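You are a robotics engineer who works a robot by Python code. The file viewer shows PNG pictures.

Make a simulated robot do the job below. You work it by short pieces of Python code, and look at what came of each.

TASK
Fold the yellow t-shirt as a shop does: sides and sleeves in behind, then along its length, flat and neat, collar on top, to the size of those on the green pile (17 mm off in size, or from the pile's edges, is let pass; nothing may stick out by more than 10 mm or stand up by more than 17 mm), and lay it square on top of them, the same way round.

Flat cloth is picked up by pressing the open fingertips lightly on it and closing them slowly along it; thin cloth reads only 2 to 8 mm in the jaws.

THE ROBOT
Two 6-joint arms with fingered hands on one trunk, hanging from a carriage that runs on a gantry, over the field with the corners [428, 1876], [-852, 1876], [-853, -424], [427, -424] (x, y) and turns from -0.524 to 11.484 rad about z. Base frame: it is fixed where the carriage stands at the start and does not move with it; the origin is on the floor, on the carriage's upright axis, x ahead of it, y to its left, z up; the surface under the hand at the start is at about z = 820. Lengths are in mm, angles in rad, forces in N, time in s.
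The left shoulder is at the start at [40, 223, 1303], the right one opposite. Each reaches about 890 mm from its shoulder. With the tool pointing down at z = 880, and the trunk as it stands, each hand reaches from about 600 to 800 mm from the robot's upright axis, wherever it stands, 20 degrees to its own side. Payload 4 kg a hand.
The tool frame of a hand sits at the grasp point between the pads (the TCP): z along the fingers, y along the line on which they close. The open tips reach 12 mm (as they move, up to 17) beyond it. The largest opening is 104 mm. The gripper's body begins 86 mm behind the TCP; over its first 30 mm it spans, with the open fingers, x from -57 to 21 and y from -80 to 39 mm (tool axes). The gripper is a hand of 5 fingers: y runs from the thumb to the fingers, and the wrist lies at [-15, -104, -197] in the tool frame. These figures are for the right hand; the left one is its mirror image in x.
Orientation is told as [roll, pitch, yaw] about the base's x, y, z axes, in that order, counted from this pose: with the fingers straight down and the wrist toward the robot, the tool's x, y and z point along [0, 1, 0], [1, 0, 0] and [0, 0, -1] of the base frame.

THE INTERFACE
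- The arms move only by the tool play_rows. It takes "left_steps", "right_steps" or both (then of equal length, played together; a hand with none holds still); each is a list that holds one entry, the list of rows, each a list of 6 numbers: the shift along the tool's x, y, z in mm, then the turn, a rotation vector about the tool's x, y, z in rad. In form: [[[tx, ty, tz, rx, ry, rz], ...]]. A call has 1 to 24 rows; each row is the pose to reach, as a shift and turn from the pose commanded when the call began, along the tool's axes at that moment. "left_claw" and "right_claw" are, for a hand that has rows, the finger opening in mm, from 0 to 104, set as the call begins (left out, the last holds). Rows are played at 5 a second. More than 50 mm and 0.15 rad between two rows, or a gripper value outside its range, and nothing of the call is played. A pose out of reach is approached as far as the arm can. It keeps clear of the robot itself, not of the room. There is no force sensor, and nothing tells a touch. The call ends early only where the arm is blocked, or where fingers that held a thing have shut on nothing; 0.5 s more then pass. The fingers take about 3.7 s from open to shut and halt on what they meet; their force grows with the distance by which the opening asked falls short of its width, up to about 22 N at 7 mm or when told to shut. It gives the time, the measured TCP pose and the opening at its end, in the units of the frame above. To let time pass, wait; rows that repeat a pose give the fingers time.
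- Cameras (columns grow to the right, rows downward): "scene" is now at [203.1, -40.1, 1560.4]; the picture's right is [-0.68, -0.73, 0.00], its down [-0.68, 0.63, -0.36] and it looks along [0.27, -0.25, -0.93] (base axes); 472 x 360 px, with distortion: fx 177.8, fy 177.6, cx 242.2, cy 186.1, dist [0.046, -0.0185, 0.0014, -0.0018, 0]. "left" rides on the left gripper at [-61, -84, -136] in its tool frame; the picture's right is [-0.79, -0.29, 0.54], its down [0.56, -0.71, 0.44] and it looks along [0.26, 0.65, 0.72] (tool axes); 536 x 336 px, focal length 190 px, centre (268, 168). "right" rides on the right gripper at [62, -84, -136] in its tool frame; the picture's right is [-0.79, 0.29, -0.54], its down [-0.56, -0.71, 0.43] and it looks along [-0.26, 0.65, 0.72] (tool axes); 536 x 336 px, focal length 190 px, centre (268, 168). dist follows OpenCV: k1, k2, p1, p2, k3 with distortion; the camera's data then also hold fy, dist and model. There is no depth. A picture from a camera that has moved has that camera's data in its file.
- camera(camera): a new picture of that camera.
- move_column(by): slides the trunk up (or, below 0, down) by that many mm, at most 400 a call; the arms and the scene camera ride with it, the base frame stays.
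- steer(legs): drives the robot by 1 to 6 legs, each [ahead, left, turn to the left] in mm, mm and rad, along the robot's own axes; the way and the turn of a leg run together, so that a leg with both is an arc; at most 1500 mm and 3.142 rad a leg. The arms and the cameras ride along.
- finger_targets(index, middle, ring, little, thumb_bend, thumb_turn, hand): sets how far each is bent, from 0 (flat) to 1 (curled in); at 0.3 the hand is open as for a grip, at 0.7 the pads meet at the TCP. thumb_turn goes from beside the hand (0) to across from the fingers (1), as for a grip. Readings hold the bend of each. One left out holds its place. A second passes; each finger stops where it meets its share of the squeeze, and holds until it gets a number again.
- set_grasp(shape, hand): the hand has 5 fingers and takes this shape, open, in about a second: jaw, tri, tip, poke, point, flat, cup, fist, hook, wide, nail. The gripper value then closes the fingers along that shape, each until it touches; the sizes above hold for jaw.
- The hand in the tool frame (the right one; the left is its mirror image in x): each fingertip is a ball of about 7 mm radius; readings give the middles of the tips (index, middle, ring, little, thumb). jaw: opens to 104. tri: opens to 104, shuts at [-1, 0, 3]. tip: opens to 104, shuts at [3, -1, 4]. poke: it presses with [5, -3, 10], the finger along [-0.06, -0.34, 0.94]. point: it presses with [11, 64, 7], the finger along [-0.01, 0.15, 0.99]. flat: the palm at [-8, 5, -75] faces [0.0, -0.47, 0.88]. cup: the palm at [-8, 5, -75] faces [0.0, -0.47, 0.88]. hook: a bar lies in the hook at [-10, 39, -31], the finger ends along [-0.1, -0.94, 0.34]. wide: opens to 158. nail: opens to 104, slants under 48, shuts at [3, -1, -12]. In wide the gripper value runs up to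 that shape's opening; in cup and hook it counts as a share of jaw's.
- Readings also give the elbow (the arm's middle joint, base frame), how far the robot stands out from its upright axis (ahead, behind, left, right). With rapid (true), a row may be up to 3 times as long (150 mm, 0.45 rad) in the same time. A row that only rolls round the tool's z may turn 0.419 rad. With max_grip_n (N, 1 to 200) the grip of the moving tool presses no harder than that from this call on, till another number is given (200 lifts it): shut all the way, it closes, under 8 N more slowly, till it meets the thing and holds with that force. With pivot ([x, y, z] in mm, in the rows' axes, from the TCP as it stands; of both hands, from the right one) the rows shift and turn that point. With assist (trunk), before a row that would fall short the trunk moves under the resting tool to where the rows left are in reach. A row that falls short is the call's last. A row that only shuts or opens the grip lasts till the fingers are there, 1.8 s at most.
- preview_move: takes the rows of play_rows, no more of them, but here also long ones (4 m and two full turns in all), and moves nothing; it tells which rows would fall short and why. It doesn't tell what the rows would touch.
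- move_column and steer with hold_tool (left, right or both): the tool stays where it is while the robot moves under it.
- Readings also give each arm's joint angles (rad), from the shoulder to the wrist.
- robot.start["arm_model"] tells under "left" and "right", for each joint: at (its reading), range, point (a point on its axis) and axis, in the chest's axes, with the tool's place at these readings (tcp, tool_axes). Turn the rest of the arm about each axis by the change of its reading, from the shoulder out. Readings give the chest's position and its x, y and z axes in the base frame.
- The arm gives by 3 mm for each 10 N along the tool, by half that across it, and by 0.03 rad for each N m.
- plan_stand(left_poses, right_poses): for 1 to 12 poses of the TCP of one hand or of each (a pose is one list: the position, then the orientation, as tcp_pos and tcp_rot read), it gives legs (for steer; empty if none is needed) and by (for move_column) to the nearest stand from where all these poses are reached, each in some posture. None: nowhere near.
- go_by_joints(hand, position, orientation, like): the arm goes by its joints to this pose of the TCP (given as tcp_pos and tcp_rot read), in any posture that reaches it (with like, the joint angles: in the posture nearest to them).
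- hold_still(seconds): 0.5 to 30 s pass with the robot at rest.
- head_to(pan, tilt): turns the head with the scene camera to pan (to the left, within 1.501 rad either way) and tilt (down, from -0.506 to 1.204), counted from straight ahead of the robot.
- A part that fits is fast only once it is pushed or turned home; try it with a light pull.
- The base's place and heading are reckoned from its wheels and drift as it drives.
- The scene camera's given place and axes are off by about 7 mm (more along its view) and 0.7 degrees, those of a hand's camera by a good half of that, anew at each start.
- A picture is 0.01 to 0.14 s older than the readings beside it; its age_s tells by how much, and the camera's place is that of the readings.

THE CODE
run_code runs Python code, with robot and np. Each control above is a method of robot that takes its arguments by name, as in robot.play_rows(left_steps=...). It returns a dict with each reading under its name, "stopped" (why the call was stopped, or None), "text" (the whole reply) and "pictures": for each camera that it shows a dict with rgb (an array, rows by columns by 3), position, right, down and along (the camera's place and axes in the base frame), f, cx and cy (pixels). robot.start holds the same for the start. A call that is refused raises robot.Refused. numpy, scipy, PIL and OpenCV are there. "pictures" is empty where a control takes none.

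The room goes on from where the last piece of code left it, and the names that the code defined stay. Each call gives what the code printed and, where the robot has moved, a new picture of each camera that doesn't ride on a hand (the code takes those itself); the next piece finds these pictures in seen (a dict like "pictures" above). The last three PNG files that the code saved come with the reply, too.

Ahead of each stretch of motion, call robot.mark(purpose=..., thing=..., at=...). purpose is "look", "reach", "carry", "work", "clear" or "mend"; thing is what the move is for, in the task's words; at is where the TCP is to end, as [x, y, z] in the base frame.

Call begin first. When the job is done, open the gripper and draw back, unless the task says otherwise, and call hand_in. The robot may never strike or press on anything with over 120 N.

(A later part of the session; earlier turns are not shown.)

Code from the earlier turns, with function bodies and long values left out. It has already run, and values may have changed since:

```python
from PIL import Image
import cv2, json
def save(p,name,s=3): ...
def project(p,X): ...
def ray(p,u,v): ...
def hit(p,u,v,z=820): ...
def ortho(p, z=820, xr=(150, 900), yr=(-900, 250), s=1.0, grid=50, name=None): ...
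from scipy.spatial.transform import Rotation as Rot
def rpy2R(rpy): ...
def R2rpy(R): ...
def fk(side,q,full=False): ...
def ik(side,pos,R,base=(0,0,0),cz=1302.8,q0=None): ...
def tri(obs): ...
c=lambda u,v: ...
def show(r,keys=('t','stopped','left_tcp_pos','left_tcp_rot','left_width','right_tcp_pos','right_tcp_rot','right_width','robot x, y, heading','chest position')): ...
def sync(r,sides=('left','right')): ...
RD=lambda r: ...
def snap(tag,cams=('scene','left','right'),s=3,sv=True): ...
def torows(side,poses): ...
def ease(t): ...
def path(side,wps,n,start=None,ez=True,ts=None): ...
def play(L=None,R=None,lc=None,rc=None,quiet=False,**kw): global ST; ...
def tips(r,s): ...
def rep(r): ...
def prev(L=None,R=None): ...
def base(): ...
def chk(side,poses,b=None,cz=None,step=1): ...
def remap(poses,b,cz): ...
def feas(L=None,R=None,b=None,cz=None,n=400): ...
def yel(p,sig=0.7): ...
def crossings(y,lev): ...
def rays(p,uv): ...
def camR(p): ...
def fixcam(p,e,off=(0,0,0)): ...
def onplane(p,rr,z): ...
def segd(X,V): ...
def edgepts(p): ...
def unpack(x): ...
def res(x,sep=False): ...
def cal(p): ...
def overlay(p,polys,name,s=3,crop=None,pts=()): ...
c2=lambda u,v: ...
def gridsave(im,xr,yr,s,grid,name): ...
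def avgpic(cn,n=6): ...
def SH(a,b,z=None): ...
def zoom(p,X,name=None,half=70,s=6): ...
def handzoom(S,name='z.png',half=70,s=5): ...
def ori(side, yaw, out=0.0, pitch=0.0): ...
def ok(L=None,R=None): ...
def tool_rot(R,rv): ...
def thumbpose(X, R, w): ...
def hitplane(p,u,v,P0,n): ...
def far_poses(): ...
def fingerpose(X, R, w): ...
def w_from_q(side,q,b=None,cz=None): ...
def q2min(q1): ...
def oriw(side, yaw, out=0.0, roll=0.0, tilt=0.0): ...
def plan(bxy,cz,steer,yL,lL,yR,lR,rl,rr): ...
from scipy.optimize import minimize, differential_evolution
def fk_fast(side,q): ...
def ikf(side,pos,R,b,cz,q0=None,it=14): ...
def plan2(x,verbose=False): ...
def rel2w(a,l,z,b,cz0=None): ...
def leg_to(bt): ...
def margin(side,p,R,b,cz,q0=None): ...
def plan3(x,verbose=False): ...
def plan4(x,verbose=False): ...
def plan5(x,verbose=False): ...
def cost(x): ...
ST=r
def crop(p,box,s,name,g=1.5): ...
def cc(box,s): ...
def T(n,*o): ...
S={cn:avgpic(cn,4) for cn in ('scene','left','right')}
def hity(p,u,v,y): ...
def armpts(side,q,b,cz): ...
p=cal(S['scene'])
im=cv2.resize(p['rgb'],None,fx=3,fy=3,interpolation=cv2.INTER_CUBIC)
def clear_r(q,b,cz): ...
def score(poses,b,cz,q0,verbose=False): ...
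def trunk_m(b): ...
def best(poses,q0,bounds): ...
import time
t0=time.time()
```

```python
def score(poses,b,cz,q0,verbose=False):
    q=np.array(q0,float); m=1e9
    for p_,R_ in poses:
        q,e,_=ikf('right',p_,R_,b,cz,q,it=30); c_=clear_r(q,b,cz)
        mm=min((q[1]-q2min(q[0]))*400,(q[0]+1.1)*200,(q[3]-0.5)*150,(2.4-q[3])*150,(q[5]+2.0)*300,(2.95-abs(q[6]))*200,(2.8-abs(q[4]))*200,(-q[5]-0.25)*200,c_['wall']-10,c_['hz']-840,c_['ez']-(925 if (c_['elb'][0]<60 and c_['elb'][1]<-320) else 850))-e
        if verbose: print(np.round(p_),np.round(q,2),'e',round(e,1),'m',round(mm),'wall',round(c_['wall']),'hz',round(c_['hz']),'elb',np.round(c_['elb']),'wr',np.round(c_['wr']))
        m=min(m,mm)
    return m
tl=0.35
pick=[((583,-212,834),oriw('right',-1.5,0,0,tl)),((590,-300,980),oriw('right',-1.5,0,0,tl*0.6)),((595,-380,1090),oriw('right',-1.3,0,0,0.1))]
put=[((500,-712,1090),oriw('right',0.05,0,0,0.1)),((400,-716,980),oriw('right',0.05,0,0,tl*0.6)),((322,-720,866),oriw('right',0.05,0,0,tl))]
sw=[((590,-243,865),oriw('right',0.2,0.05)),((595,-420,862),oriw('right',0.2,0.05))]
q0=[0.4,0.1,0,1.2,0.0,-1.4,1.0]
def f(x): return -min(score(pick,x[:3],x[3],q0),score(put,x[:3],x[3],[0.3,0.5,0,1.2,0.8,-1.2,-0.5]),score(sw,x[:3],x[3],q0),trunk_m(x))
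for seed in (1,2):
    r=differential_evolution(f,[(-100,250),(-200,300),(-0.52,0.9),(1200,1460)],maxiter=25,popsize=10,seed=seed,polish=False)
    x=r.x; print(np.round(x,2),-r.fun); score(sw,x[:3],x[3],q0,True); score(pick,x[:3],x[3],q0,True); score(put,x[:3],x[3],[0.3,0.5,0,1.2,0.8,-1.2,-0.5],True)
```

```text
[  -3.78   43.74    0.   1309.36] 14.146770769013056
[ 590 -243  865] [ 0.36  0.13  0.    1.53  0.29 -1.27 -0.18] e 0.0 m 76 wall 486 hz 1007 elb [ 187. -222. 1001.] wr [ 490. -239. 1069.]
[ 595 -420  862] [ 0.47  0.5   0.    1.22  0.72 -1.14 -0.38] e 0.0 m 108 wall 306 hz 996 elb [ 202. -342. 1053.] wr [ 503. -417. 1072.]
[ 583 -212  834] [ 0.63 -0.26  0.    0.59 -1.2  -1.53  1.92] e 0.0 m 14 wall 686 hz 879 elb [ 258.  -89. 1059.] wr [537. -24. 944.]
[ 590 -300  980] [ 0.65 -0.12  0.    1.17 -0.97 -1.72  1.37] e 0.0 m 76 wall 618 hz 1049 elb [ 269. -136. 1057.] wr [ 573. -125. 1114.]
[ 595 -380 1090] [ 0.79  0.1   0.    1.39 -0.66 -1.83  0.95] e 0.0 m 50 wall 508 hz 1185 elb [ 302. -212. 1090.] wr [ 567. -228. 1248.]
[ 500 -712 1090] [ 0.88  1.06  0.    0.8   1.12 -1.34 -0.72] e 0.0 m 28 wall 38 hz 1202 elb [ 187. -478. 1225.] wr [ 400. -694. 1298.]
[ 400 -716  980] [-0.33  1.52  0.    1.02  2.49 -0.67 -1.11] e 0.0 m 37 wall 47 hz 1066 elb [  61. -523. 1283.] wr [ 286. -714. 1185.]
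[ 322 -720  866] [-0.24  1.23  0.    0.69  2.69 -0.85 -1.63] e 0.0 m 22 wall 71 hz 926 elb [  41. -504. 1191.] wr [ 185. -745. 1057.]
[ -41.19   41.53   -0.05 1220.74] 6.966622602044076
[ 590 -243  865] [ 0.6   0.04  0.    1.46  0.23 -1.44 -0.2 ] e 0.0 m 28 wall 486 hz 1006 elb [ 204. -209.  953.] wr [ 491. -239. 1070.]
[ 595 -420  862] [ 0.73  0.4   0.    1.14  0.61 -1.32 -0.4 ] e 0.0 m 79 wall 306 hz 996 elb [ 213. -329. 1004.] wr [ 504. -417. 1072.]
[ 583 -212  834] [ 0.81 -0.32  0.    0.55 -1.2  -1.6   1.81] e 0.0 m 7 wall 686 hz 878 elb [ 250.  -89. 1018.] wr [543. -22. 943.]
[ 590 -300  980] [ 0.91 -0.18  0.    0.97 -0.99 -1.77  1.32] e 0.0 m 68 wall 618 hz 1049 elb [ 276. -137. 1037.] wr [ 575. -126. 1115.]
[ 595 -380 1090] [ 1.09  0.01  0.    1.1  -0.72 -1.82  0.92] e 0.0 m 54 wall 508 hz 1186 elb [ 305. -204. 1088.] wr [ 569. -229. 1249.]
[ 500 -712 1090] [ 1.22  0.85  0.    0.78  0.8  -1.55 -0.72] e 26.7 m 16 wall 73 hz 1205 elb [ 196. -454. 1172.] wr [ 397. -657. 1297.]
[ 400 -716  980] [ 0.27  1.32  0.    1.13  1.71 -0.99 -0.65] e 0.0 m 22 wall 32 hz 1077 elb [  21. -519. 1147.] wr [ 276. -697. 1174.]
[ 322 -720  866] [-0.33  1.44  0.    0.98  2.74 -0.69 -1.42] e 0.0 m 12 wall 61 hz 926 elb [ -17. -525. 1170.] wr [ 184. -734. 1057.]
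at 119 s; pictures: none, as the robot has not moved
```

```python
for b in [(20,60,0.05),(40,80,0.05),(30,70,0.1),(20,100,0.0),(60,100,0.1)]:
    print(b); score(sw,b,1210,q0,True); score(pick,b,1210,q0,True)
    print(feas(R=[pick[0]],b=b,cz=1210.2))
for b in [(20,-150,0.05),(40,-200,0.05),(20,-100,0.05),(40,-150,-0.15)]:
    print(b); score(put,b,1210,[0.3,0.5,0,1.2,0.8,-1.2,-0.5],True)
```

```text
(20, 60, 0.05)
[ 590 -243  865] [ 0.34  0.31  0.    1.86  0.42 -1.54 -0.01] e 0.0 m -14 wall 485 hz 1015 elb [ 213. -258.  911.] wr [ 483. -239. 1064.]
[ 595 -420  862] [ 0.33  0.77  0.    1.56  0.91 -1.27 -0.14] e 0.0 m 62 wall 309 hz 1006 elb [ 192. -396.  987.] wr [ 493. -416. 1065.]
[ 583 -212  834] [ 0.49 -0.25  0.    1.17 -1.22 -1.69  1.53] e 0.0 m -2 wall 709 hz 877 elb [251. -66. 930.] wr [556. -20. 941.]
[ 590 -300  980] [ 0.7  -0.04  0.    1.44 -0.97 -1.92  1.11] e 0.0 m 23 wall 619 hz 1053 elb [ 315. -136.  967.] wr [ 585. -127. 1117.]
[ 595 -380 1090] [ 0.92  0.22  0.    1.52 -0.62 -2.05  0.79] e 0.0 m -14 wall 510 hz 1191 elb [ 359. -223. 1029.] wr [ 575. -230. 1252.]
right hand would fall short: row 1 (row 1: the arm would meet the robot's body; short by 104.0 mm and 1.396 rad; another posture of the arm reaches the last pose; with assist the robot looks for a place from which the rows are in reach)
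(40, 80, 0.05)
[ 590 -243  865] [ 0.27  0.41  0.    1.93  0.51 -1.51  0.04] e 0.0 m -11 wall 484 hz 1017 elb [ 210. -273.  914.] wr [ 481. -239. 1062.]
[ 595 -420  862] [ 0.25  0.88  0.    1.6   1.01 -1.2  -0.12] e 0.0 m 79 wall 309 hz 1007 elb [ 187. -401. 1004.] wr [ 492. -416. 1064.]
[ 583 -212  834] [ 0.42 -0.23  0.    1.28 -1.21 -1.68  1.48] e 0.0 m -8 wall 720 hz 877 elb [253. -55. 917.] wr [559. -20. 942.]
[ 590 -300  980] [ 0.65  0.01  0.    1.54 -0.94 -1.95  1.07] e 0.0 m 16 wall 620 hz 1053 elb [ 324. -133.  955.] wr [ 587. -128. 1118.]
[ 595 -380 1090] [ 0.87  0.29  0.    1.6  -0.56 -2.08  0.77] e 0.0 m -25 wall 510 hz 1192 elb [ 368. -227. 1022.] wr [ 575. -231. 1252.]
right hand would fall short: row 1 (row 1: the arm would meet the robot's body; short by 107.0 mm and 1.309 rad; another posture of the arm reaches the last pose; with assist the robot looks for a place from which the rows are in reach)
(30, 70, 0.1)
[ 590 -243  865] [ 0.23  0.47  0.    1.94  0.53 -1.48  0.11] e 0.0 m -6 wall 481 hz 1018 elb [ 207. -294.  919.] wr [ 478. -240. 1060.]
[ 595 -420  862] [ 0.16  0.97  0.    1.63  1.05 -1.12 -0.05] e 0.0 m 97 wall 309 hz 1010 elb [ 181. -424. 1022.] wr [ 490. -416. 1062.]
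[ 583 -212  834] [ 0.43 -0.19  0.    1.28 -1.18 -1.72  1.49] e 0.0 m -9 wall 709 hz 877 elb [253. -66. 916.] wr [558. -20. 942.]
[ 590 -300  980] [ 0.65  0.06  0.    1.55 -0.91 -1.98  1.09] e 0.0 m 6 wall 620 hz 1053 elb [ 324. -145.  954.] wr [ 586. -128. 1118.]
[ 595 -380 1090] [ 0.86  0.35  0.    1.62 -0.53 -2.11  0.8 ] e 0.0 m -33 wall 509 hz 1190 elb [ 367. -237. 1021.] wr [ 574. -230. 1251.]
right hand would fall short: row 1 (row 1: the arm would meet the robot's body; short by 109.0 mm and 1.292 rad; another posture of the arm reaches the last pose; with assist the robot looks for a place from which the rows are in reach)
(20, 100, 0.0)
[ 590 -243  865] [ 0.39  0.34  0.    1.78  0.49 -1.51 -0.07] e 0.0 m -4 wall 486 hz 1012 elb [ 210. -238.  921.] wr [ 485. -239. 1066.]
[ 595 -420  862] [ 0.47  0.72  0.    1.39  0.91 -1.3  -0.3 ] e 0.0 m 68 wall 307 hz 999 elb [ 205. -349.  993.] wr [ 500. -416. 1069.]
[ 583 -212  834] [ 0.51 -0.22  0.    1.15 -1.19 -1.64  1.5 ] e 0.0 m 6 wall 728 hz 877 elb [250. -47. 931.] wr [558. -20. 942.]
[ 590 -300  980] [ 0.73 -0.01  0.    1.39 -0.92 -1.87  1.1 ] e 0.0 m 38 wall 620 hz 1053 elb [ 312. -120.  973.] wr [ 585. -127. 1117.]
[ 595 -380 1090] [ 0.95  0.24  0.    1.44 -0.57 -1.97  0.78] e 0.0 m 8 wall 510 hz 1191 elb [ 350. -205. 1040.] wr [ 575. -230. 1252.]
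right hand would fall short: row 1 (row 1: the arm would meet the robot's body; short by 99.0 mm and 1.257 rad; another posture of the arm reaches the last pose; with assist the robot looks for a place from which the rows are in reach)
(60, 100, 0.1)
[ 590 -243  865] [ 0.09  0.68  0.    2.03  0.67 -1.37  0.22] e 0.0 m 20 wall 448 hz 1011 elb [ 197. -327.  945.] wr [ 474. -242. 1057.]
[ 595 -420  862] [-0.05  1.18  0.    1.66  1.24 -0.91 -0.02] e 0.0 m 111 wall 308 hz 1011 elb [ 178. -432. 1078.] wr [ 489. -416. 1061.]
[ 583 -212  834] [ 0.34 -0.14  0.    1.44 -1.15 -1.72  1.43] e 0.0 m -27 wall 720 hz 877 elb [257. -55. 898.] wr [562. -20. 942.]
[ 590 -300  980] [ 0.57  0.15  0.    1.68 -0.84 -2.03  1.05] e 0.0 m -8 wall 620 hz 1054 elb [ 335. -147.  940.] wr [ 588. -128. 1118.]
[ 595 -380 1090] [ 0.78  0.47  0.    1.73 -0.4  -2.17  0.82] e 0.0 m -51 wall 509 hz 1190 elb [ 374. -251. 1014.] wr [ 573. -230. 1251.]
right hand would fall short: row 1 (row 1: the arm would meet the robot's body; short by 107.0 mm and 1.117 rad; another posture of the arm reaches the last pose; with assist the robot looks for a place from which the rows are in reach)
(20, -150, 0.05)
[ 500 -712 1090] [ 0.29  1.38  0.    1.97  1.31 -1.23  0.36] e 117.7 m -59 wall 69 hz 1211 elb [ 136. -706. 1157.] wr [ 414. -612. 1261.]
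[ 400 -716  980] [ 0.09  1.21  0.    2.41  1.41 -1.2   0.24] e 320.5 m -322 wall 85 hz 1143 elb [ 128. -690. 1092.] wr [ 350. -492. 1186.]
[ 322 -720  866] [-0.64  1.92  0.    2.23  2.92 -0.14 -1.27] e 355.6 m -379 wall 86 hz 947 elb [ 182. -689. 1287.] wr [ 345. -530. 1074.]
(40, -200, 0.05)
[ 500 -712 1090] [ 0.25  1.4   0.    2.18  1.31 -1.26  0.51] e 139.7 m -132 wall 18 hz 1204 elb [ 152. -757. 1161.] wr [ 406. -605. 1257.]
[ 400 -716  980] [ 0.06  1.22  0.    2.56  1.45 -1.24  0.24] e 319.7 m -344 wall 34 hz 1143 elb [ 145. -741. 1093.] wr [ 333. -512. 1188.]
[ 322 -720  866] [-0.3   1.05  0.    2.4   1.32 -1.17 -0.12] e 296.9 m -297 wall 54 hz 982 elb [  84. -721. 1039.] wr [ 335. -537. 1064.]
(20, -100, 0.05)
[ 500 -712 1090] [ 0.3   1.4   0.    1.81  1.34 -1.18  0.22] e 117.5 m -29 wall 113 hz 1214 elb [ 135. -657. 1162.] wr [ 426. -611. 1262.]
[ 400 -716  980] [ 0.09  1.23  0.    2.29  1.39 -1.14  0.23] e 335.6 m -319 wall 133 hz 1135 elb [ 127. -642. 1097.] wr [ 373. -469. 1179.]
[ 322 -720  866] [-0.63  1.84  0.    1.96  3.19 -0.18 -1.54] e 330.1 m -408 wall 127 hz 936 elb [ 166. -648. 1266.] wr [ 381. -554. 1063.]
(40, -150, -0.15)
[ 500 -712 1090] [ 0.6   1.    0.    1.85  1.12 -1.56  0.09] e 0.0 m 32 wall 42 hz 1228 elb [ 131. -683. 1074.] wr [ 372. -684. 1273.]
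[ 400 -716  980] [-0.25  1.67  0.    2.22  1.44 -0.48  0.22] e 181.2 m -154 wall 54 hz 1111 elb [  33. -721. 1237.] wr [ 312. -609. 1156.]
[ 322 -720  866] [-0.96  1.39  0.    1.77  0.12  0.03  1.1 ] e 149.8 m -206 wall 60 hz 845 elb [ -38. -706. 1149.] wr [ 157. -708.  907.]
at 119 s; pictures: scene
```

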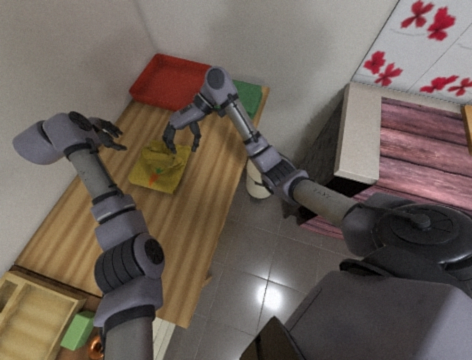

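```python
tl=0.35
pick=[((583,-212,834),oriw('right',-1.5,0,0,tl)),((590,-300,980),oriw('right',-1.5,0,0,tl*0.6)),((595,-380,1090),oriw('right',-1.3,0,0,0.1))]
def prev(poses,b,cz,side='right',pre=True):
    # first go (in the present frame) to the first pose by a safe way, then follow
    P_=remap(poses,b,cz)
    r=robot.preview_move(**{side+'_steps':[torows(side,P_)]})
    return ' | '.join(l[:260] for l in r['text'].split('\n') if 'fingertips' not in l)
for b,cz in [((0,100,0.0),1290),((0,80,0.05),1290),((10,130,0.0),1290),((10,130,0.0),1210)]:
    print(b,cz); score(sw,b,cz,q0,True); score(pick,b,cz,q0,True)
    W=[((520,-320,1000),oriw('right',0.3,0.1))]+sw+[((595,-420,930),oriw('right',0.2)),((590,-330,950),oriw('right',-0.6)),((585,-220,900),oriw('right',-1.5,0,0,tl))]+pick
    print(prev(W,b,cz))
def putpath(tl=0.35):
    return [((500,-712,1090),oriw('right',0.05,0,0,0.1)),((460,-713,1045),oriw('right',0.05,0,0,0.15)),((400,-716,980),oriw('right',0.05,0,0,tl*0.6)),((350,-718,910),oriw('right',0.05,0,0,tl*0.9)),((322,-720,866),oriw('right',0.05,0,0,tl))]
for b,cz in [((0,-50,-0.5),1290),((0,-120,-0.5),1290),((-50,-120,-0.5),1290),((-50,-180,-0.5),1290),((0,-120,-0.5),1380)]:
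    print(b,cz); score(putpath(),b,cz,[0.8,0.4,0,1.0,0.8,-1.2,-0.7],True)
```

```text
(0, 100, 0.0) 1290
[ 590 -243  865] [ 0.37  0.27  0.    1.54  0.44 -1.3  -0.18] e 0.0 m 68 wall 486 hz 1007 elb [ 189. -216.  993.] wr [ 490. -239. 1069.]
[ 595 -420  862] [ 0.55  0.59  0.    1.1   0.84 -1.15 -0.49] e 0.0 m 90 wall 305 hz 992 elb [ 214. -314. 1061.] wr [ 507. -419. 1075.]
[ 583 -212  834] [ 0.57 -0.19  0.    0.79 -1.15 -1.52  1.77] e 0.0 m 37 wall 716 hz 877 elb [ 248.  -59. 1022.] wr [545. -22. 942.]
[ 590 -300  980] [ 0.67 -0.01  0.    1.22 -0.88 -1.73  1.29] e 0.0 m 82 wall 618 hz 1050 elb [ 277. -119. 1038.] wr [ 577. -126. 1115.]
[ 595 -380 1090] [ 0.83  0.22  0.    1.37 -0.54 -1.83  0.92] e 0.0 m 52 wall 508 hz 1187 elb [ 307. -199. 1085.] wr [ 569. -229. 1249.]
every row is in reach
(0, 80, 0.05) 1290
[ 590 -243  865] [ 0.32  0.3   0.    1.62  0.43 -1.29 -0.11] e 0.0 m 62 wall 486 hz 1010 elb [ 187. -236.  987.] wr [ 487. -239. 1067.]
[ 595 -420  862] [ 0.42  0.65  0.    1.24  0.87 -1.13 -0.37] e 0.0 m 111 wall 306 hz 996 elb [ 201. -342. 1053.] wr [ 503. -417. 1072.]
[ 583 -212  834] [ 0.54 -0.18  0.    0.85 -1.14 -1.56  1.77] e 0.0 m 35 wall 705 hz 877 elb [ 248.  -70. 1015.] wr [544. -22. 942.]
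[ 590 -300  980] [ 0.63  0.01  0.    1.28 -0.87 -1.78  1.29] e 0.0 m 67 wall 618 hz 1050 elb [ 279. -132. 1030.] wr [ 576. -126. 1115.]
[ 595 -380 1090] [ 0.78  0.26  0.    1.44 -0.53 -1.89  0.93] e 0.0 m 34 wall 508 hz 1186 elb [ 311. -215. 1076.] wr [ 568. -228. 1249.]
every row is in reach
(10, 130, 0.0) 1290
[ 590 -243  865] [ 0.35  0.36  0.    1.55  0.53 -1.28 -0.19] e 0.0 m 73 wall 486 hz 1007 elb [ 188. -214.  998.] wr [ 490. -239. 1069.]
[ 595 -420  862] [ 0.57  0.64  0.    1.03  0.9  -1.14 -0.56] e 0.0 m 79 wall 305 hz 990 elb [ 224. -298. 1073.] wr [ 510. -420. 1076.]
[ 583 -212  834] [ 0.52 -0.14  0.    0.88 -1.12 -1.5   1.71] e 0.0 m 37 wall 730 hz 877 elb [ 246.  -45. 1010.] wr [547. -21. 942.]
[ 590 -300  980] [ 0.64  0.05  0.    1.27 -0.82 -1.73  1.26] e 0.0 m 82 wall 618 hz 1050 elb [ 280. -111. 1033.] wr [ 578. -126. 1115.]
[ 595 -380 1090] [ 0.81  0.3   0.    1.38 -0.47 -1.82  0.91] e 0.0 m 53 wall 508 hz 1187 elb [ 309. -194. 1085.] wr [ 569. -229. 1249.]
every row is in reach
(10, 130, 0.0) 1210
[ 590 -243  865] [ 0.42  0.41  0.    1.7   0.56 -1.47 -0.09] e 0.0 m 9 wall 486 hz 1011 elb [ 205. -231.  934.] wr [ 486. -239. 1067.]
[ 595 -420  862] [ 0.57  0.72  0.    1.23  0.92 -1.3  -0.41] e 0.0 m 83 wall 306 hz 995 elb [ 216. -319. 1008.] wr [ 504. -418. 1073.]
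[ 583 -212  834] [ 0.54 -0.16  0.    1.12 -1.13 -1.62  1.49] e 0.0 m 8 wall 733 hz 877 elb [249. -39. 933.] wr [558. -20. 942.]
[ 590 -300  980] [ 0.75  0.06  0.    1.34 -0.85 -1.85  1.11] e 0.0 m 46 wall 619 hz 1052 elb [ 307. -114.  981.] wr [ 585. -127. 1117.]
[ 595 -380 1090] [ 0.98  0.3   0.    1.35 -0.51 -1.92  0.8 ] e 0.0 m 25 wall 509 hz 1191 elb [ 340. -194. 1052.] wr [ 574. -230. 1252.]
every row is in reach
(0, -50, -0.5) 1290
[ 500 -712 1090] [ 1.25  0.23  0.    0.7   0.56 -1.39 -0.69] e 0.0 m 28 wall 38 hz 1203 elb [ 177. -492. 1214.] wr [ 399. -693. 1297.]
[ 460 -713 1045] [ 0.99  0.32  0.    1.04  0.7  -1.42 -0.64] e 0.0 m 26 wall 36 hz 1152 elb [ 131. -498. 1136.] wr [ 347. -693. 1246.]
[ 400 -716  980] [ 0.7   0.45  0.    1.28  0.9  -1.32 -0.64] e 0.0 m 22 wall 32 hz 1078 elb [  52. -504. 1074.] wr [ 275. -697. 1174.]
[ 350 -718  910] [ 0.46  0.57  0.    1.35  1.15 -1.09 -0.75] e 0.0 m 21 wall 31 hz 986 elb [ -25. -503. 1044.] wr [ 208. -703. 1093.]
[ 322 -720  866] [ 0.37  0.61  0.    1.3   1.29 -0.98 -0.88] e 0.0 m 23 wall 33 hz 932 elb [ -53. -500. 1038.] wr [ 177. -711. 1048.]
(0, -120, -0.5) 1290
[ 500 -712 1090] [ 1.03  0.15  0.    1.16  0.51 -1.55 -0.5 ] e 0.0 m 27 wall 37 hz 1210 elb [ 173. -528. 1141.] wr [ 393. -688. 1292.]
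[ 460 -713 1045] [ 0.82  0.24  0.    1.38  0.62 -1.52 -0.47] e 0.0 m 25 wall 35 hz 1159 elb [ 123. -533. 1085.] wr [ 342. -689. 1241.]
[ 400 -716  980] [ 0.55  0.38  0.    1.58  0.8  -1.37 -0.47] e 0.0 m 22 wall 32 hz 1084 elb [  35. -540. 1033.] wr [ 270. -693. 1168.]
[ 350 -718  910] [ 0.29  0.52  0.    1.64  1.01 -1.07 -0.55] e 0.0 m 12 wall 29 hz 993 elb [ -54. -539. 1012.] wr [ 204. -698. 1087.]
[ 322 -720  866] [ 0.18  0.57  0.    1.6   1.13 -0.93 -0.67] e 0.0 m 10 wall 28 hz 938 elb [ -89. -536. 1010.] wr [ 172. -703. 1041.]
(-50, -120, -0.5) 1290
[ 500 -712 1090] [ 1.2   0.09  0.    0.81  0.45 -1.38 -0.56] e 0.0 m 27 wall 37 hz 1208 elb [ 153. -521. 1195.] wr [ 395. -690. 1294.]
[ 460 -713 1045] [ 0.96  0.15  0.    1.13  0.54 -1.42 -0.54] e 0.0 m 25 wall 35 hz 1156 elb [ 113. -523. 1120.] wr [ 344. -691. 1243.]
[ 400 -716  980] [ 0.68  0.27  0.    1.39  0.7  -1.34 -0.54] e 0.0 m 22 wall 32 hz 1082 elb [  38. -527. 1052.] wr [ 272. -694. 1170.]
[ 350 -718  910] [ 0.43  0.39  0.    1.49  0.91 -1.11 -0.61] e 0.0 m 14 wall 29 hz 990 elb [ -43. -527. 1014.] wr [ 205. -699. 1089.]
[ 322 -720  866] [ 0.33  0.44  0.    1.47  1.02 -0.99 -0.71] e 0.0 m 5 wall 28 hz 937 elb [ -79. -525. 1005.] wr [ 173. -705. 1043.]
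(-50, -180, -0.5) 1290
[ 500 -712 1090] [ 1.06 -0.    0.    1.11  0.36 -1.5  -0.45] e 0.0 m 27 wall 37 hz 1212 elb [ 155. -545. 1147.] wr [ 391. -687. 1291.]
[ 460 -713 1045] [ 0.85  0.06  0.    1.36  0.44 -1.5  -0.45] e 0.0 m 25 wall 35 hz 1160 elb [ 113. -545. 1085.] wr [ 341. -689. 1240.]
[ 400 -716  980] [ 0.58  0.17  0.    1.59  0.58 -1.4  -0.45] e 0.0 m 22 wall 32 hz 1085 elb [  36. -547. 1023.] wr [ 270. -692. 1168.]
[ 350 -718  910] [ 0.32  0.29  0.    1.68  0.76 -1.15 -0.51] e 0.0 m -12 wall 29 hz 995 elb [ -52. -546.  988.] wr [ 202. -697. 1085.]
[ 322 -720  866] [ 0.21  0.35  0.    1.67  0.87 -1.01 -0.59] e 0.0 m -20 wall 27 hz 941 elb [ -93. -545.  980.] wr [ 170. -701. 1039.]
(0, -120, -0.5) 1380
[ 500 -712 1090] [ 0.91  0.15  0.    1.09  0.52 -1.38 -0.57] e 0.0 m 27 wall 37 hz 1207 elb [ 156. -518. 1195.] wr [ 395. -690. 1294.]
[ 460 -713 1045] [ 0.72  0.22  0.    1.28  0.62 -1.33 -0.57] e 0.0 m 25 wall 35 hz 1155 elb [ 106. -518. 1147.] wr [ 345. -692. 1244.]
[ 400 -716  980] [ 0.48  0.34  0.    1.42  0.8  -1.19 -0.62] e 0.0 m 22 wall 32 hz 1078 elb [  28. -519. 1105.] wr [ 275. -696. 1173.]
[ 350 -718  910] [ 0.28  0.44  0.    1.4   1.05 -0.94 -0.79] e 0.0 m 22 wall 32 hz 984 elb [ -40. -518. 1089.] wr [ 209. -705. 1094.]
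[ 322 -720  866] [ 0.22  0.47  0.    1.32  1.22 -0.84 -0.97] e 0.0 m 26 wall 36 hz 930 elb [ -61. -518. 1087.] wr [ 178. -714. 1050.]
at 119 s; pictures: scene
```

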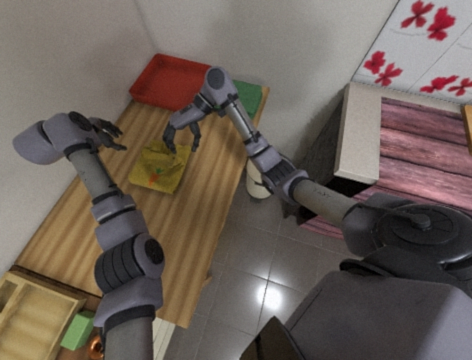

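```python
b=base(); Rb=Rot.from_euler('z',b[2]).as_matrix()
pl=Rb@np.array([560,130,0])+[b[0],b[1],985]
L=path('left',[(pl,oriw('left',b[2]-0.6,0.1))],9)
ok(L=L)
robot.mark(purpose='clear',thing='yellow t-shirt',at=[float(v) for v in pl])
play(L=L,quiet=True)
robot.mark(purpose='reach',thing='collar of the yellow t-shirt',at=[590,-243,865])
r=robot.move_column(by=90,hold_tool='right'); ST=r; sync(r); print(r['stopped'])
r=robot.steer(legs=[leg_to((5,100,0.0))],hold_tool='right'); ST=r; sync(r); rep(r); print(base())
```

```text
None
t 128.3 stopped None chest [7.8, 98.8, 1299.7]
  left [565.3, 227.9, 1075.2] [-0.1, -0.002, -0.602] err [0. 0. 0.] w 44.5 bend [0.53, 0.53, 0.53, 0.53, 0.52, 1.0]
     tips [[-7.8, 29.9, 3.4], [9.7, 29.0, 3.4], [27.6, 30.2, 0.7], [49.0, 29.8, -12.3], [0.1, -29.1, 3.1]]
  right [470.2, -326.2, 955.3] [0.412, -0.344, 0.576] err [0. 0. 0.] w 45.2 bend [0.52, 0.52, 0.52, 0.53, 0.52, 1.0]
     tips [[7.2, 29.9, 3.7], [-10.7, 29.5, 3.8], [-27.4, 30.3, -0.2], [-49.0, 29.8, -11.8], [-0.1, -31.5, 3.0]]
(10.1, 99.4, -0.002)
at 128 s; pictures: scene
```

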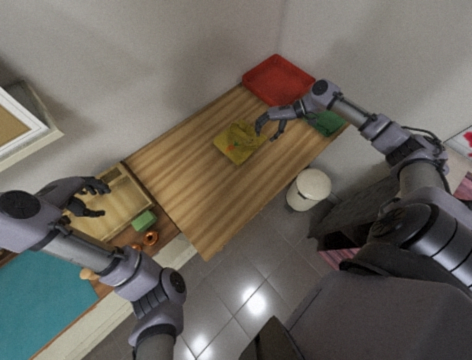

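```python
S1={cn:avgpic(cn,5) for cn in ('scene','left','right')}
save(S1['left'],'a_left.png',2)
ortho(cal(S1['scene']),845,(450,750),(-470,-150),3,25,'z3.png')
crop(S1['scene'],(200,105,290,185),12,'z2.png',1.5)
```

```text
at 128 s; pictures: a_left.png, z3.png, z2.png
```

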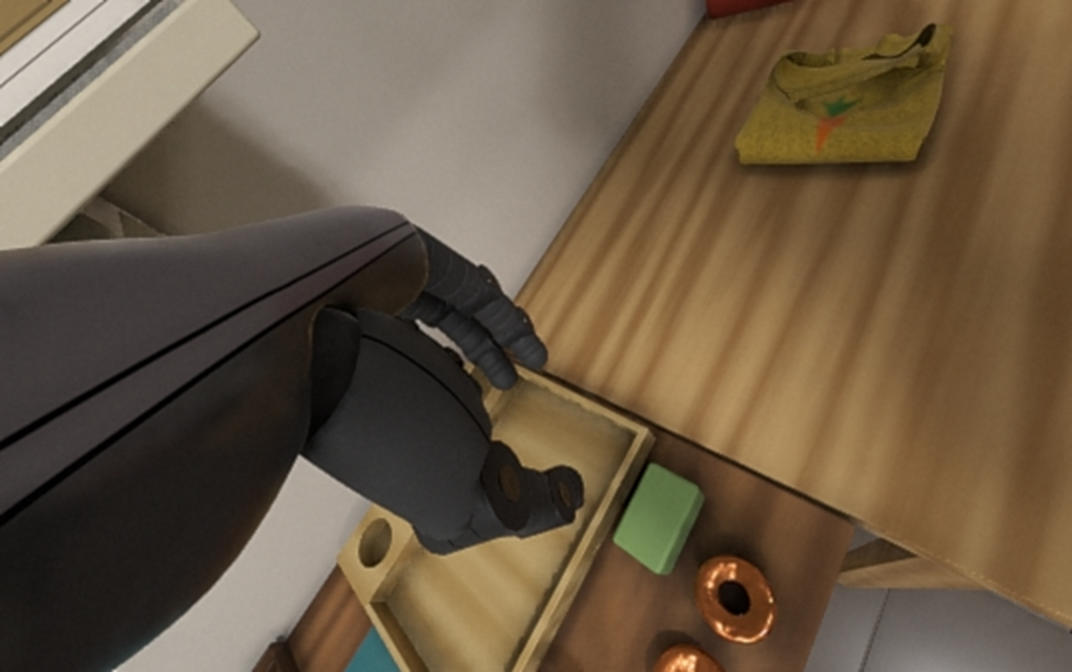

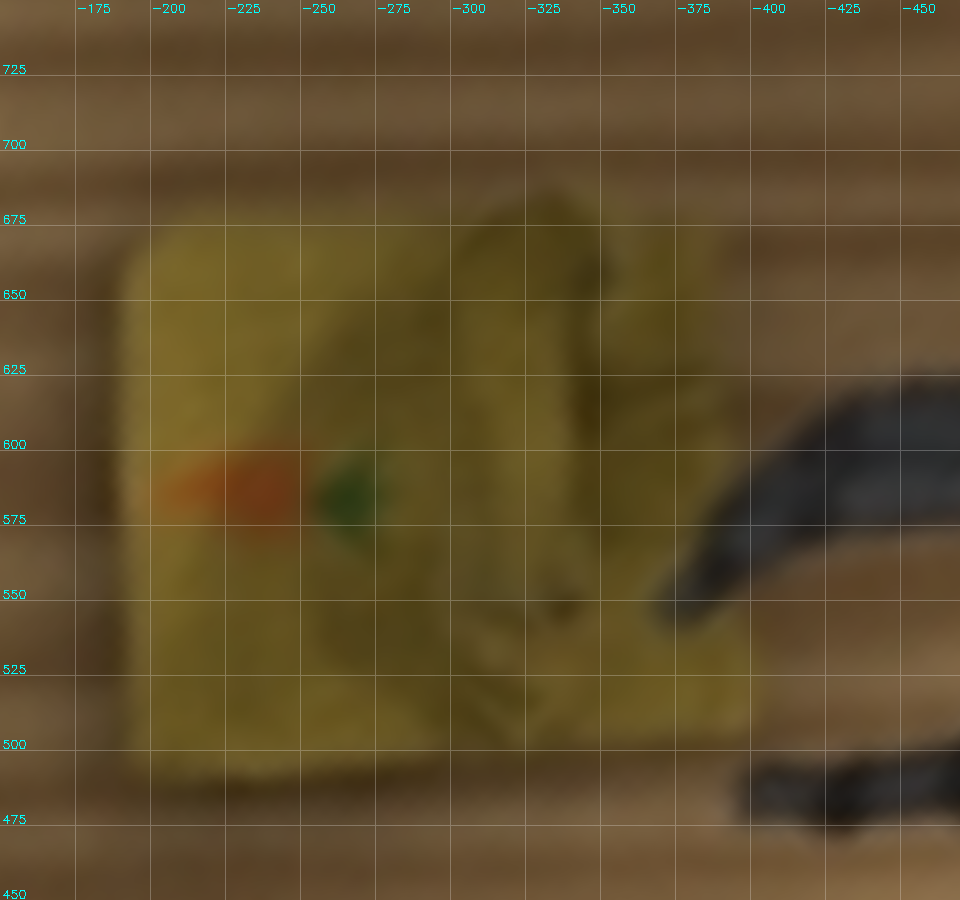

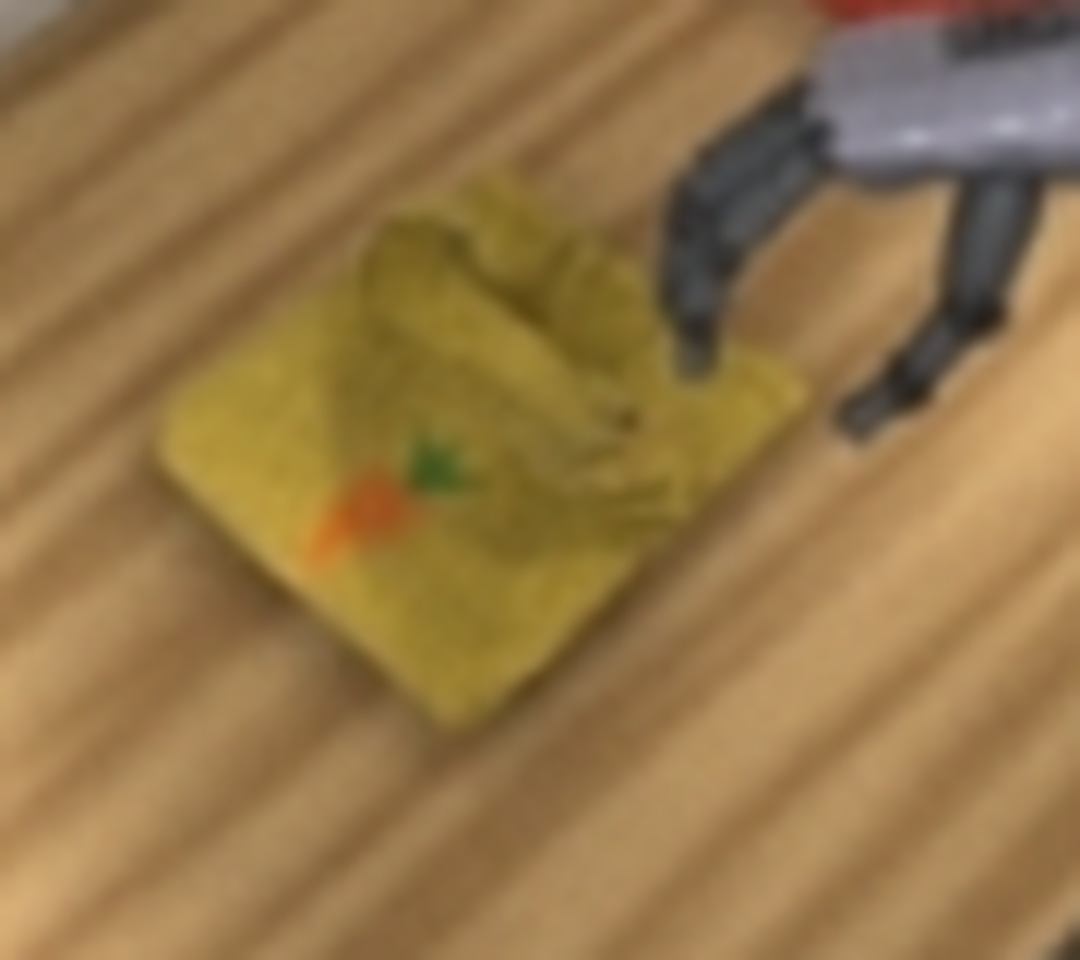

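```python
crop(S1['left'],(360,0,490,95),10,'z1.png',1.9)
```

```text
at 128 s; pictures: z1.png
```

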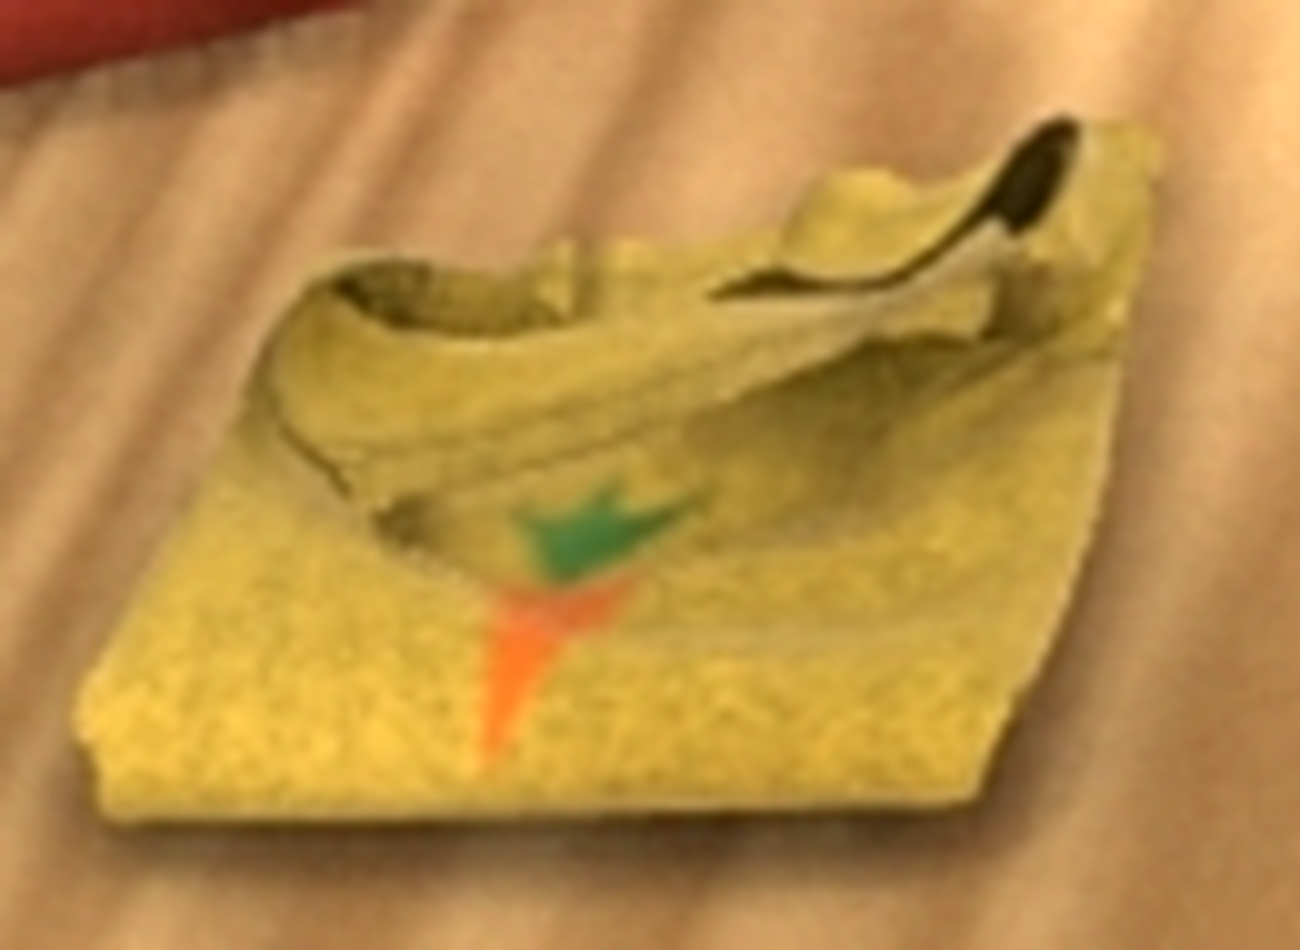

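```python
zl=cc((360,0,490,95),10); zs=cc((200,105,290,185),12); zs0=cc((115,125,205,205),12); zl0=cc((240,170,536,336),4)
pl1,ps1,ps0,pl0,pr0=cal(S1['left']),cal(S1['scene']),cal(S['scene']),cal(S['left']),cal(S['right'])
T('carrot tip',(pl1,*zl(492,772)),(ps1,*zs(312,568)),(ps0,*zs0(422,738)))
T('leaf base',(pl1,*zl(560,582)),(ps1,*zs(412,487)),(ps0,*zs0(500,585)))
T('leaf far tip',(pl1,*zl(513,510)),(pl0,*zl0(490,535)))
T('leaf mid tip',(pl1,*zl(622,480)),(pl0,*zl0(582,562)))
T('leaf near tip',(pl1,*zl(712,488)),(pl0,*zl0(688,645)))
T('far collar pt',(pl1,*zl(378,517)),(pl0,*zl0(358,472)))
for nm,uv in [('fold bottom far',(105,820)),('fold bottom mid',(540,815)),('fold bottom near',(975,800))]:
    print(nm,np.round(hit(pl1,*zl(*uv),822)),np.round(hit(pl1,*zl(*uv),828)))
```

```text
carrot tip [ 585.7 -202.3  835.2] [[-1.1, -1.3], [-0.3, 0.6], [0.8, -0.0]]
leaf base [ 586.6 -255.7  839.5] [[0.1, -0.2], [-0.3, 0.1], [0.4, -0.2]]
leaf far tip [ 601.7 -276.   843.9] [[0.4, -0.1], [-0.8, -0.1]]
leaf mid tip [ 582.7 -280.1  845.9] [[-0.1, 0.0], [0.3, 0.1]]
leaf near tip [ 563.5 -274.7  846.2] [[0.5, -0.2], [-1.3, -0.2]]
far collar pt [ 631.2 -274.7  845.7] [[-0.4, 0.1], [0.8, 0.2]]
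fold bottom far [ 666. -198.  822.] [ 663. -191.  828.]
fold bottom mid [ 572. -200.  822.] [ 571. -193.  828.]
fold bottom near [ 499. -204.  822.] [ 498. -197.  828.]
at 128 s; pictures: none, as the robot has not moved
```

```python
Rs=oriw('right',0.2,-0.15)
R=path('right',[((525,-270,935),oriw('right',0.35,0.1,0,0.15)),((576,-243,885),Rs),((579,-252,858),Rs),((580,-275,857),Rs),((584,-345,860),Rs)],24,ts=[0,0.3,0.52,0.66,0.75,1])
ok(R=R)
robot.mark(purpose='work',thing='collar of the yellow t-shirt',at=[584,-345,860])
play(R=R,rc=42)
S2={cn:avgpic(cn,3) for cn in ('scene','left','right')}
crop(S2['left'],(360,0,490,95),9,'z1.png',1.9); crop(S2['scene'],(200,105,290,185),10,'z2.png',1.5); save(S2['right'],'z3.png',2)
```

```text
t 133.5 stopped None chest [7.8, 98.7, 1299.7]
  left [565.4, 227.9, 1075.2] [-0.1, -0.002, -0.602] err [0.1 0.  0. ] w 44.5 bend [0.53, 0.53, 0.53, 0.53, 0.52, 1.0]
     tips [[-7.8, 29.9, 3.4], [9.7, 29.0, 3.4], [27.6, 30.2, 0.7], [49.0, 29.8, -12.3], [0.1, -29.1, 3.1]]
  right [584.3, -345.1, 859.8] [-0.147, -0.005, 0.199] err [ 0.3 -0.1 -0.2] w 42.1 bend [0.53, 0.54, 0.54, 0.53, 0.53, 1.0]
     tips [[7.8, 27.9, 4.5], [-9.9, 28.0, 4.1], [-27.9, 28.9, -0.3], [-49.2, 28.9, -12.4], [-0.1, -29.8, 3.4]]
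at 134 s; pictures: scene, z1.png, z2.png, z3.png
```

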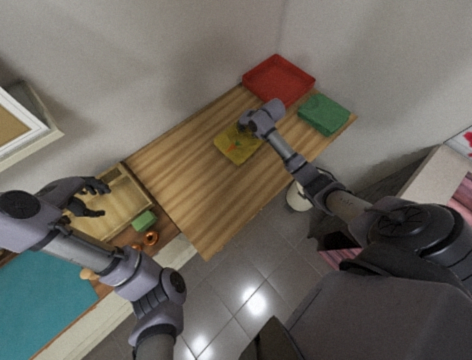

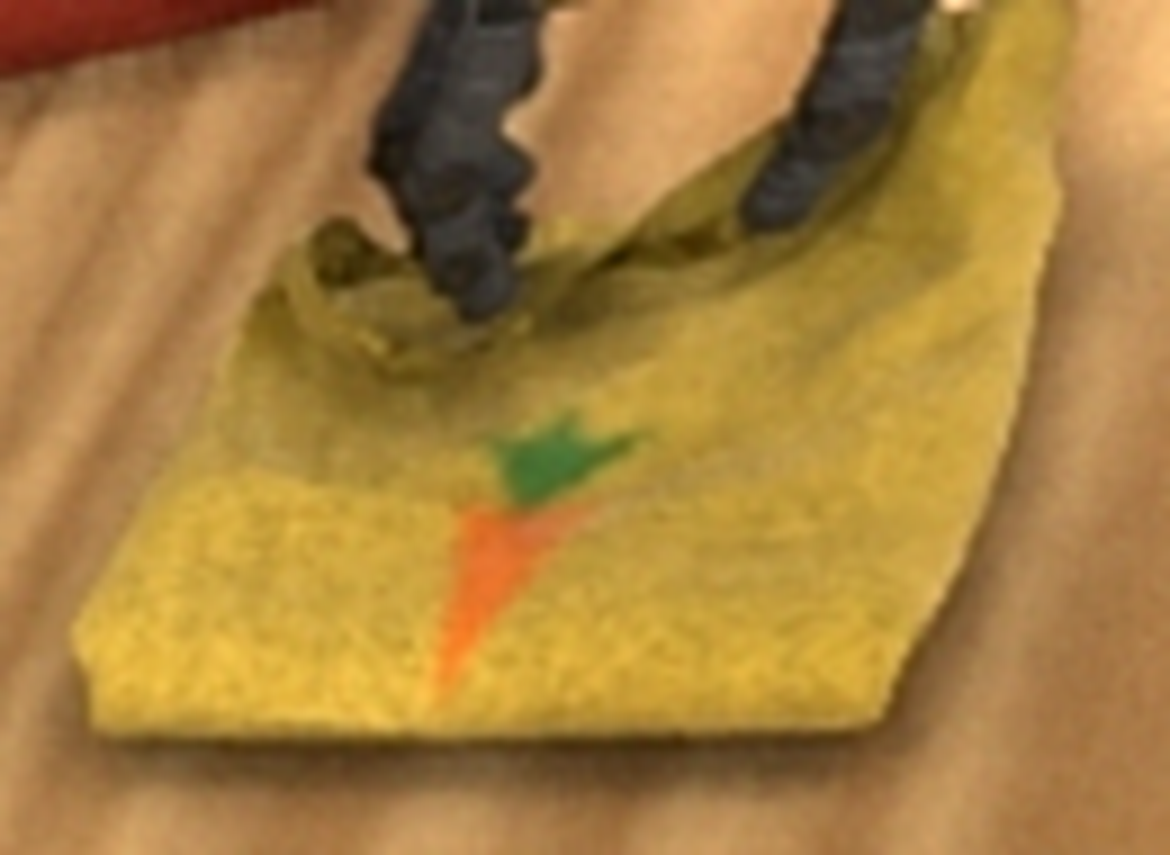

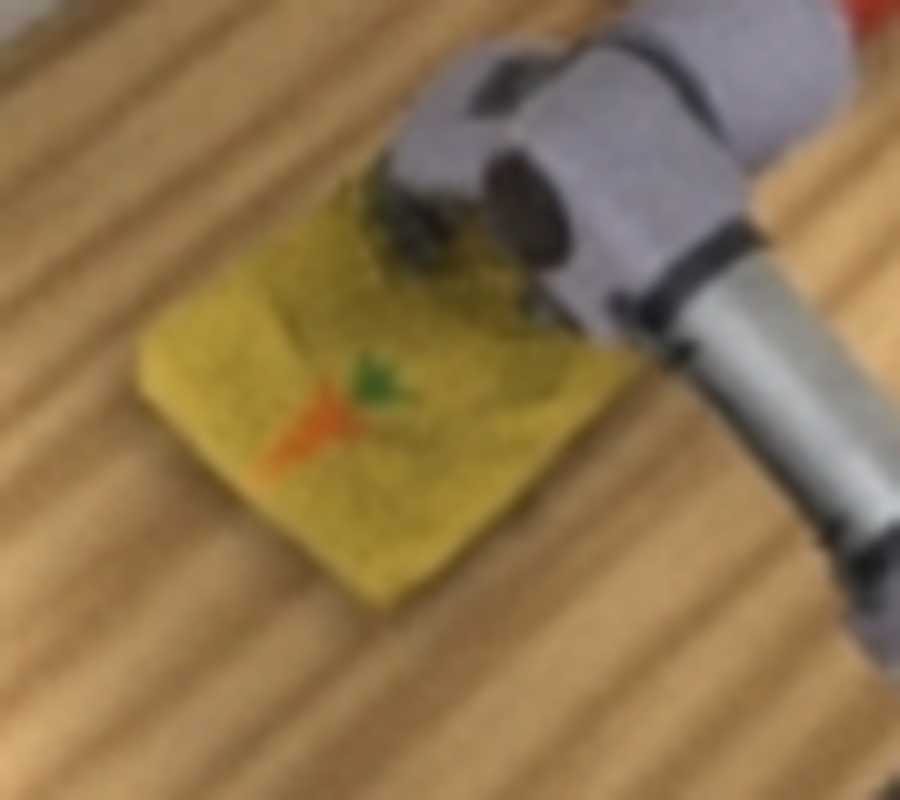

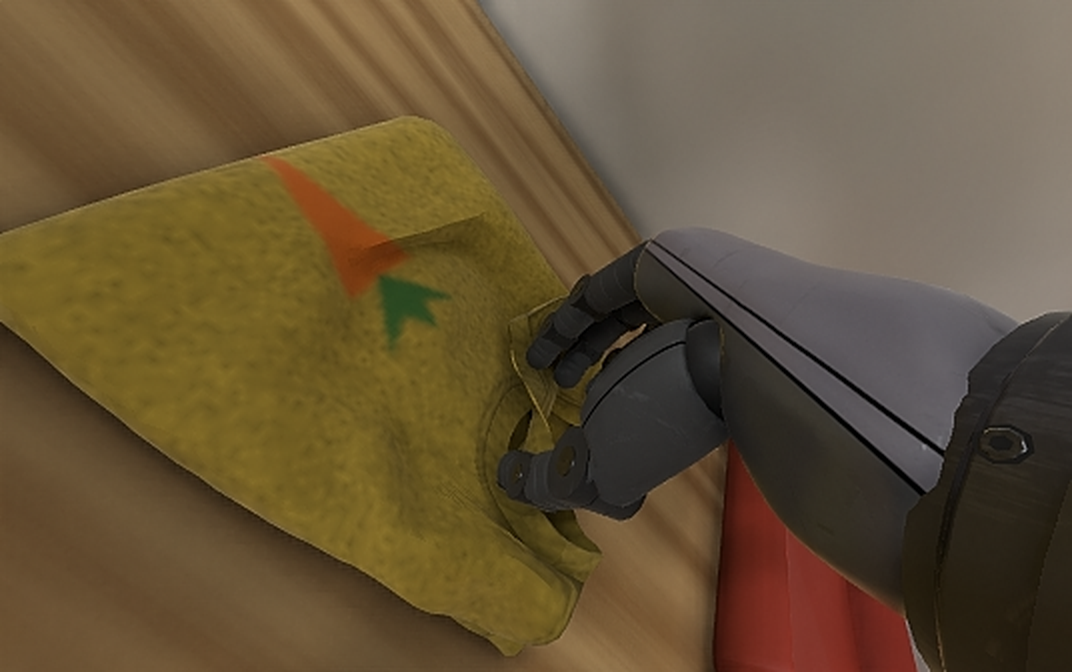

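```python
crop(S2['right'],(200,110,340,330),5,'z3.png',2.0)
crop(S2['left'],(375,0,455,60),14,'z1.png',2.2)
print(np.round(tips(ST,'right')))
```

```text
[[ 610. -333.  854.]
 [ 614. -350.  857.]
 [ 618. -366.  864.]
 [ 622. -385.  879.]
 [ 555. -352.  856.]]
at 134 s; pictures: z3.png, z1.png
```

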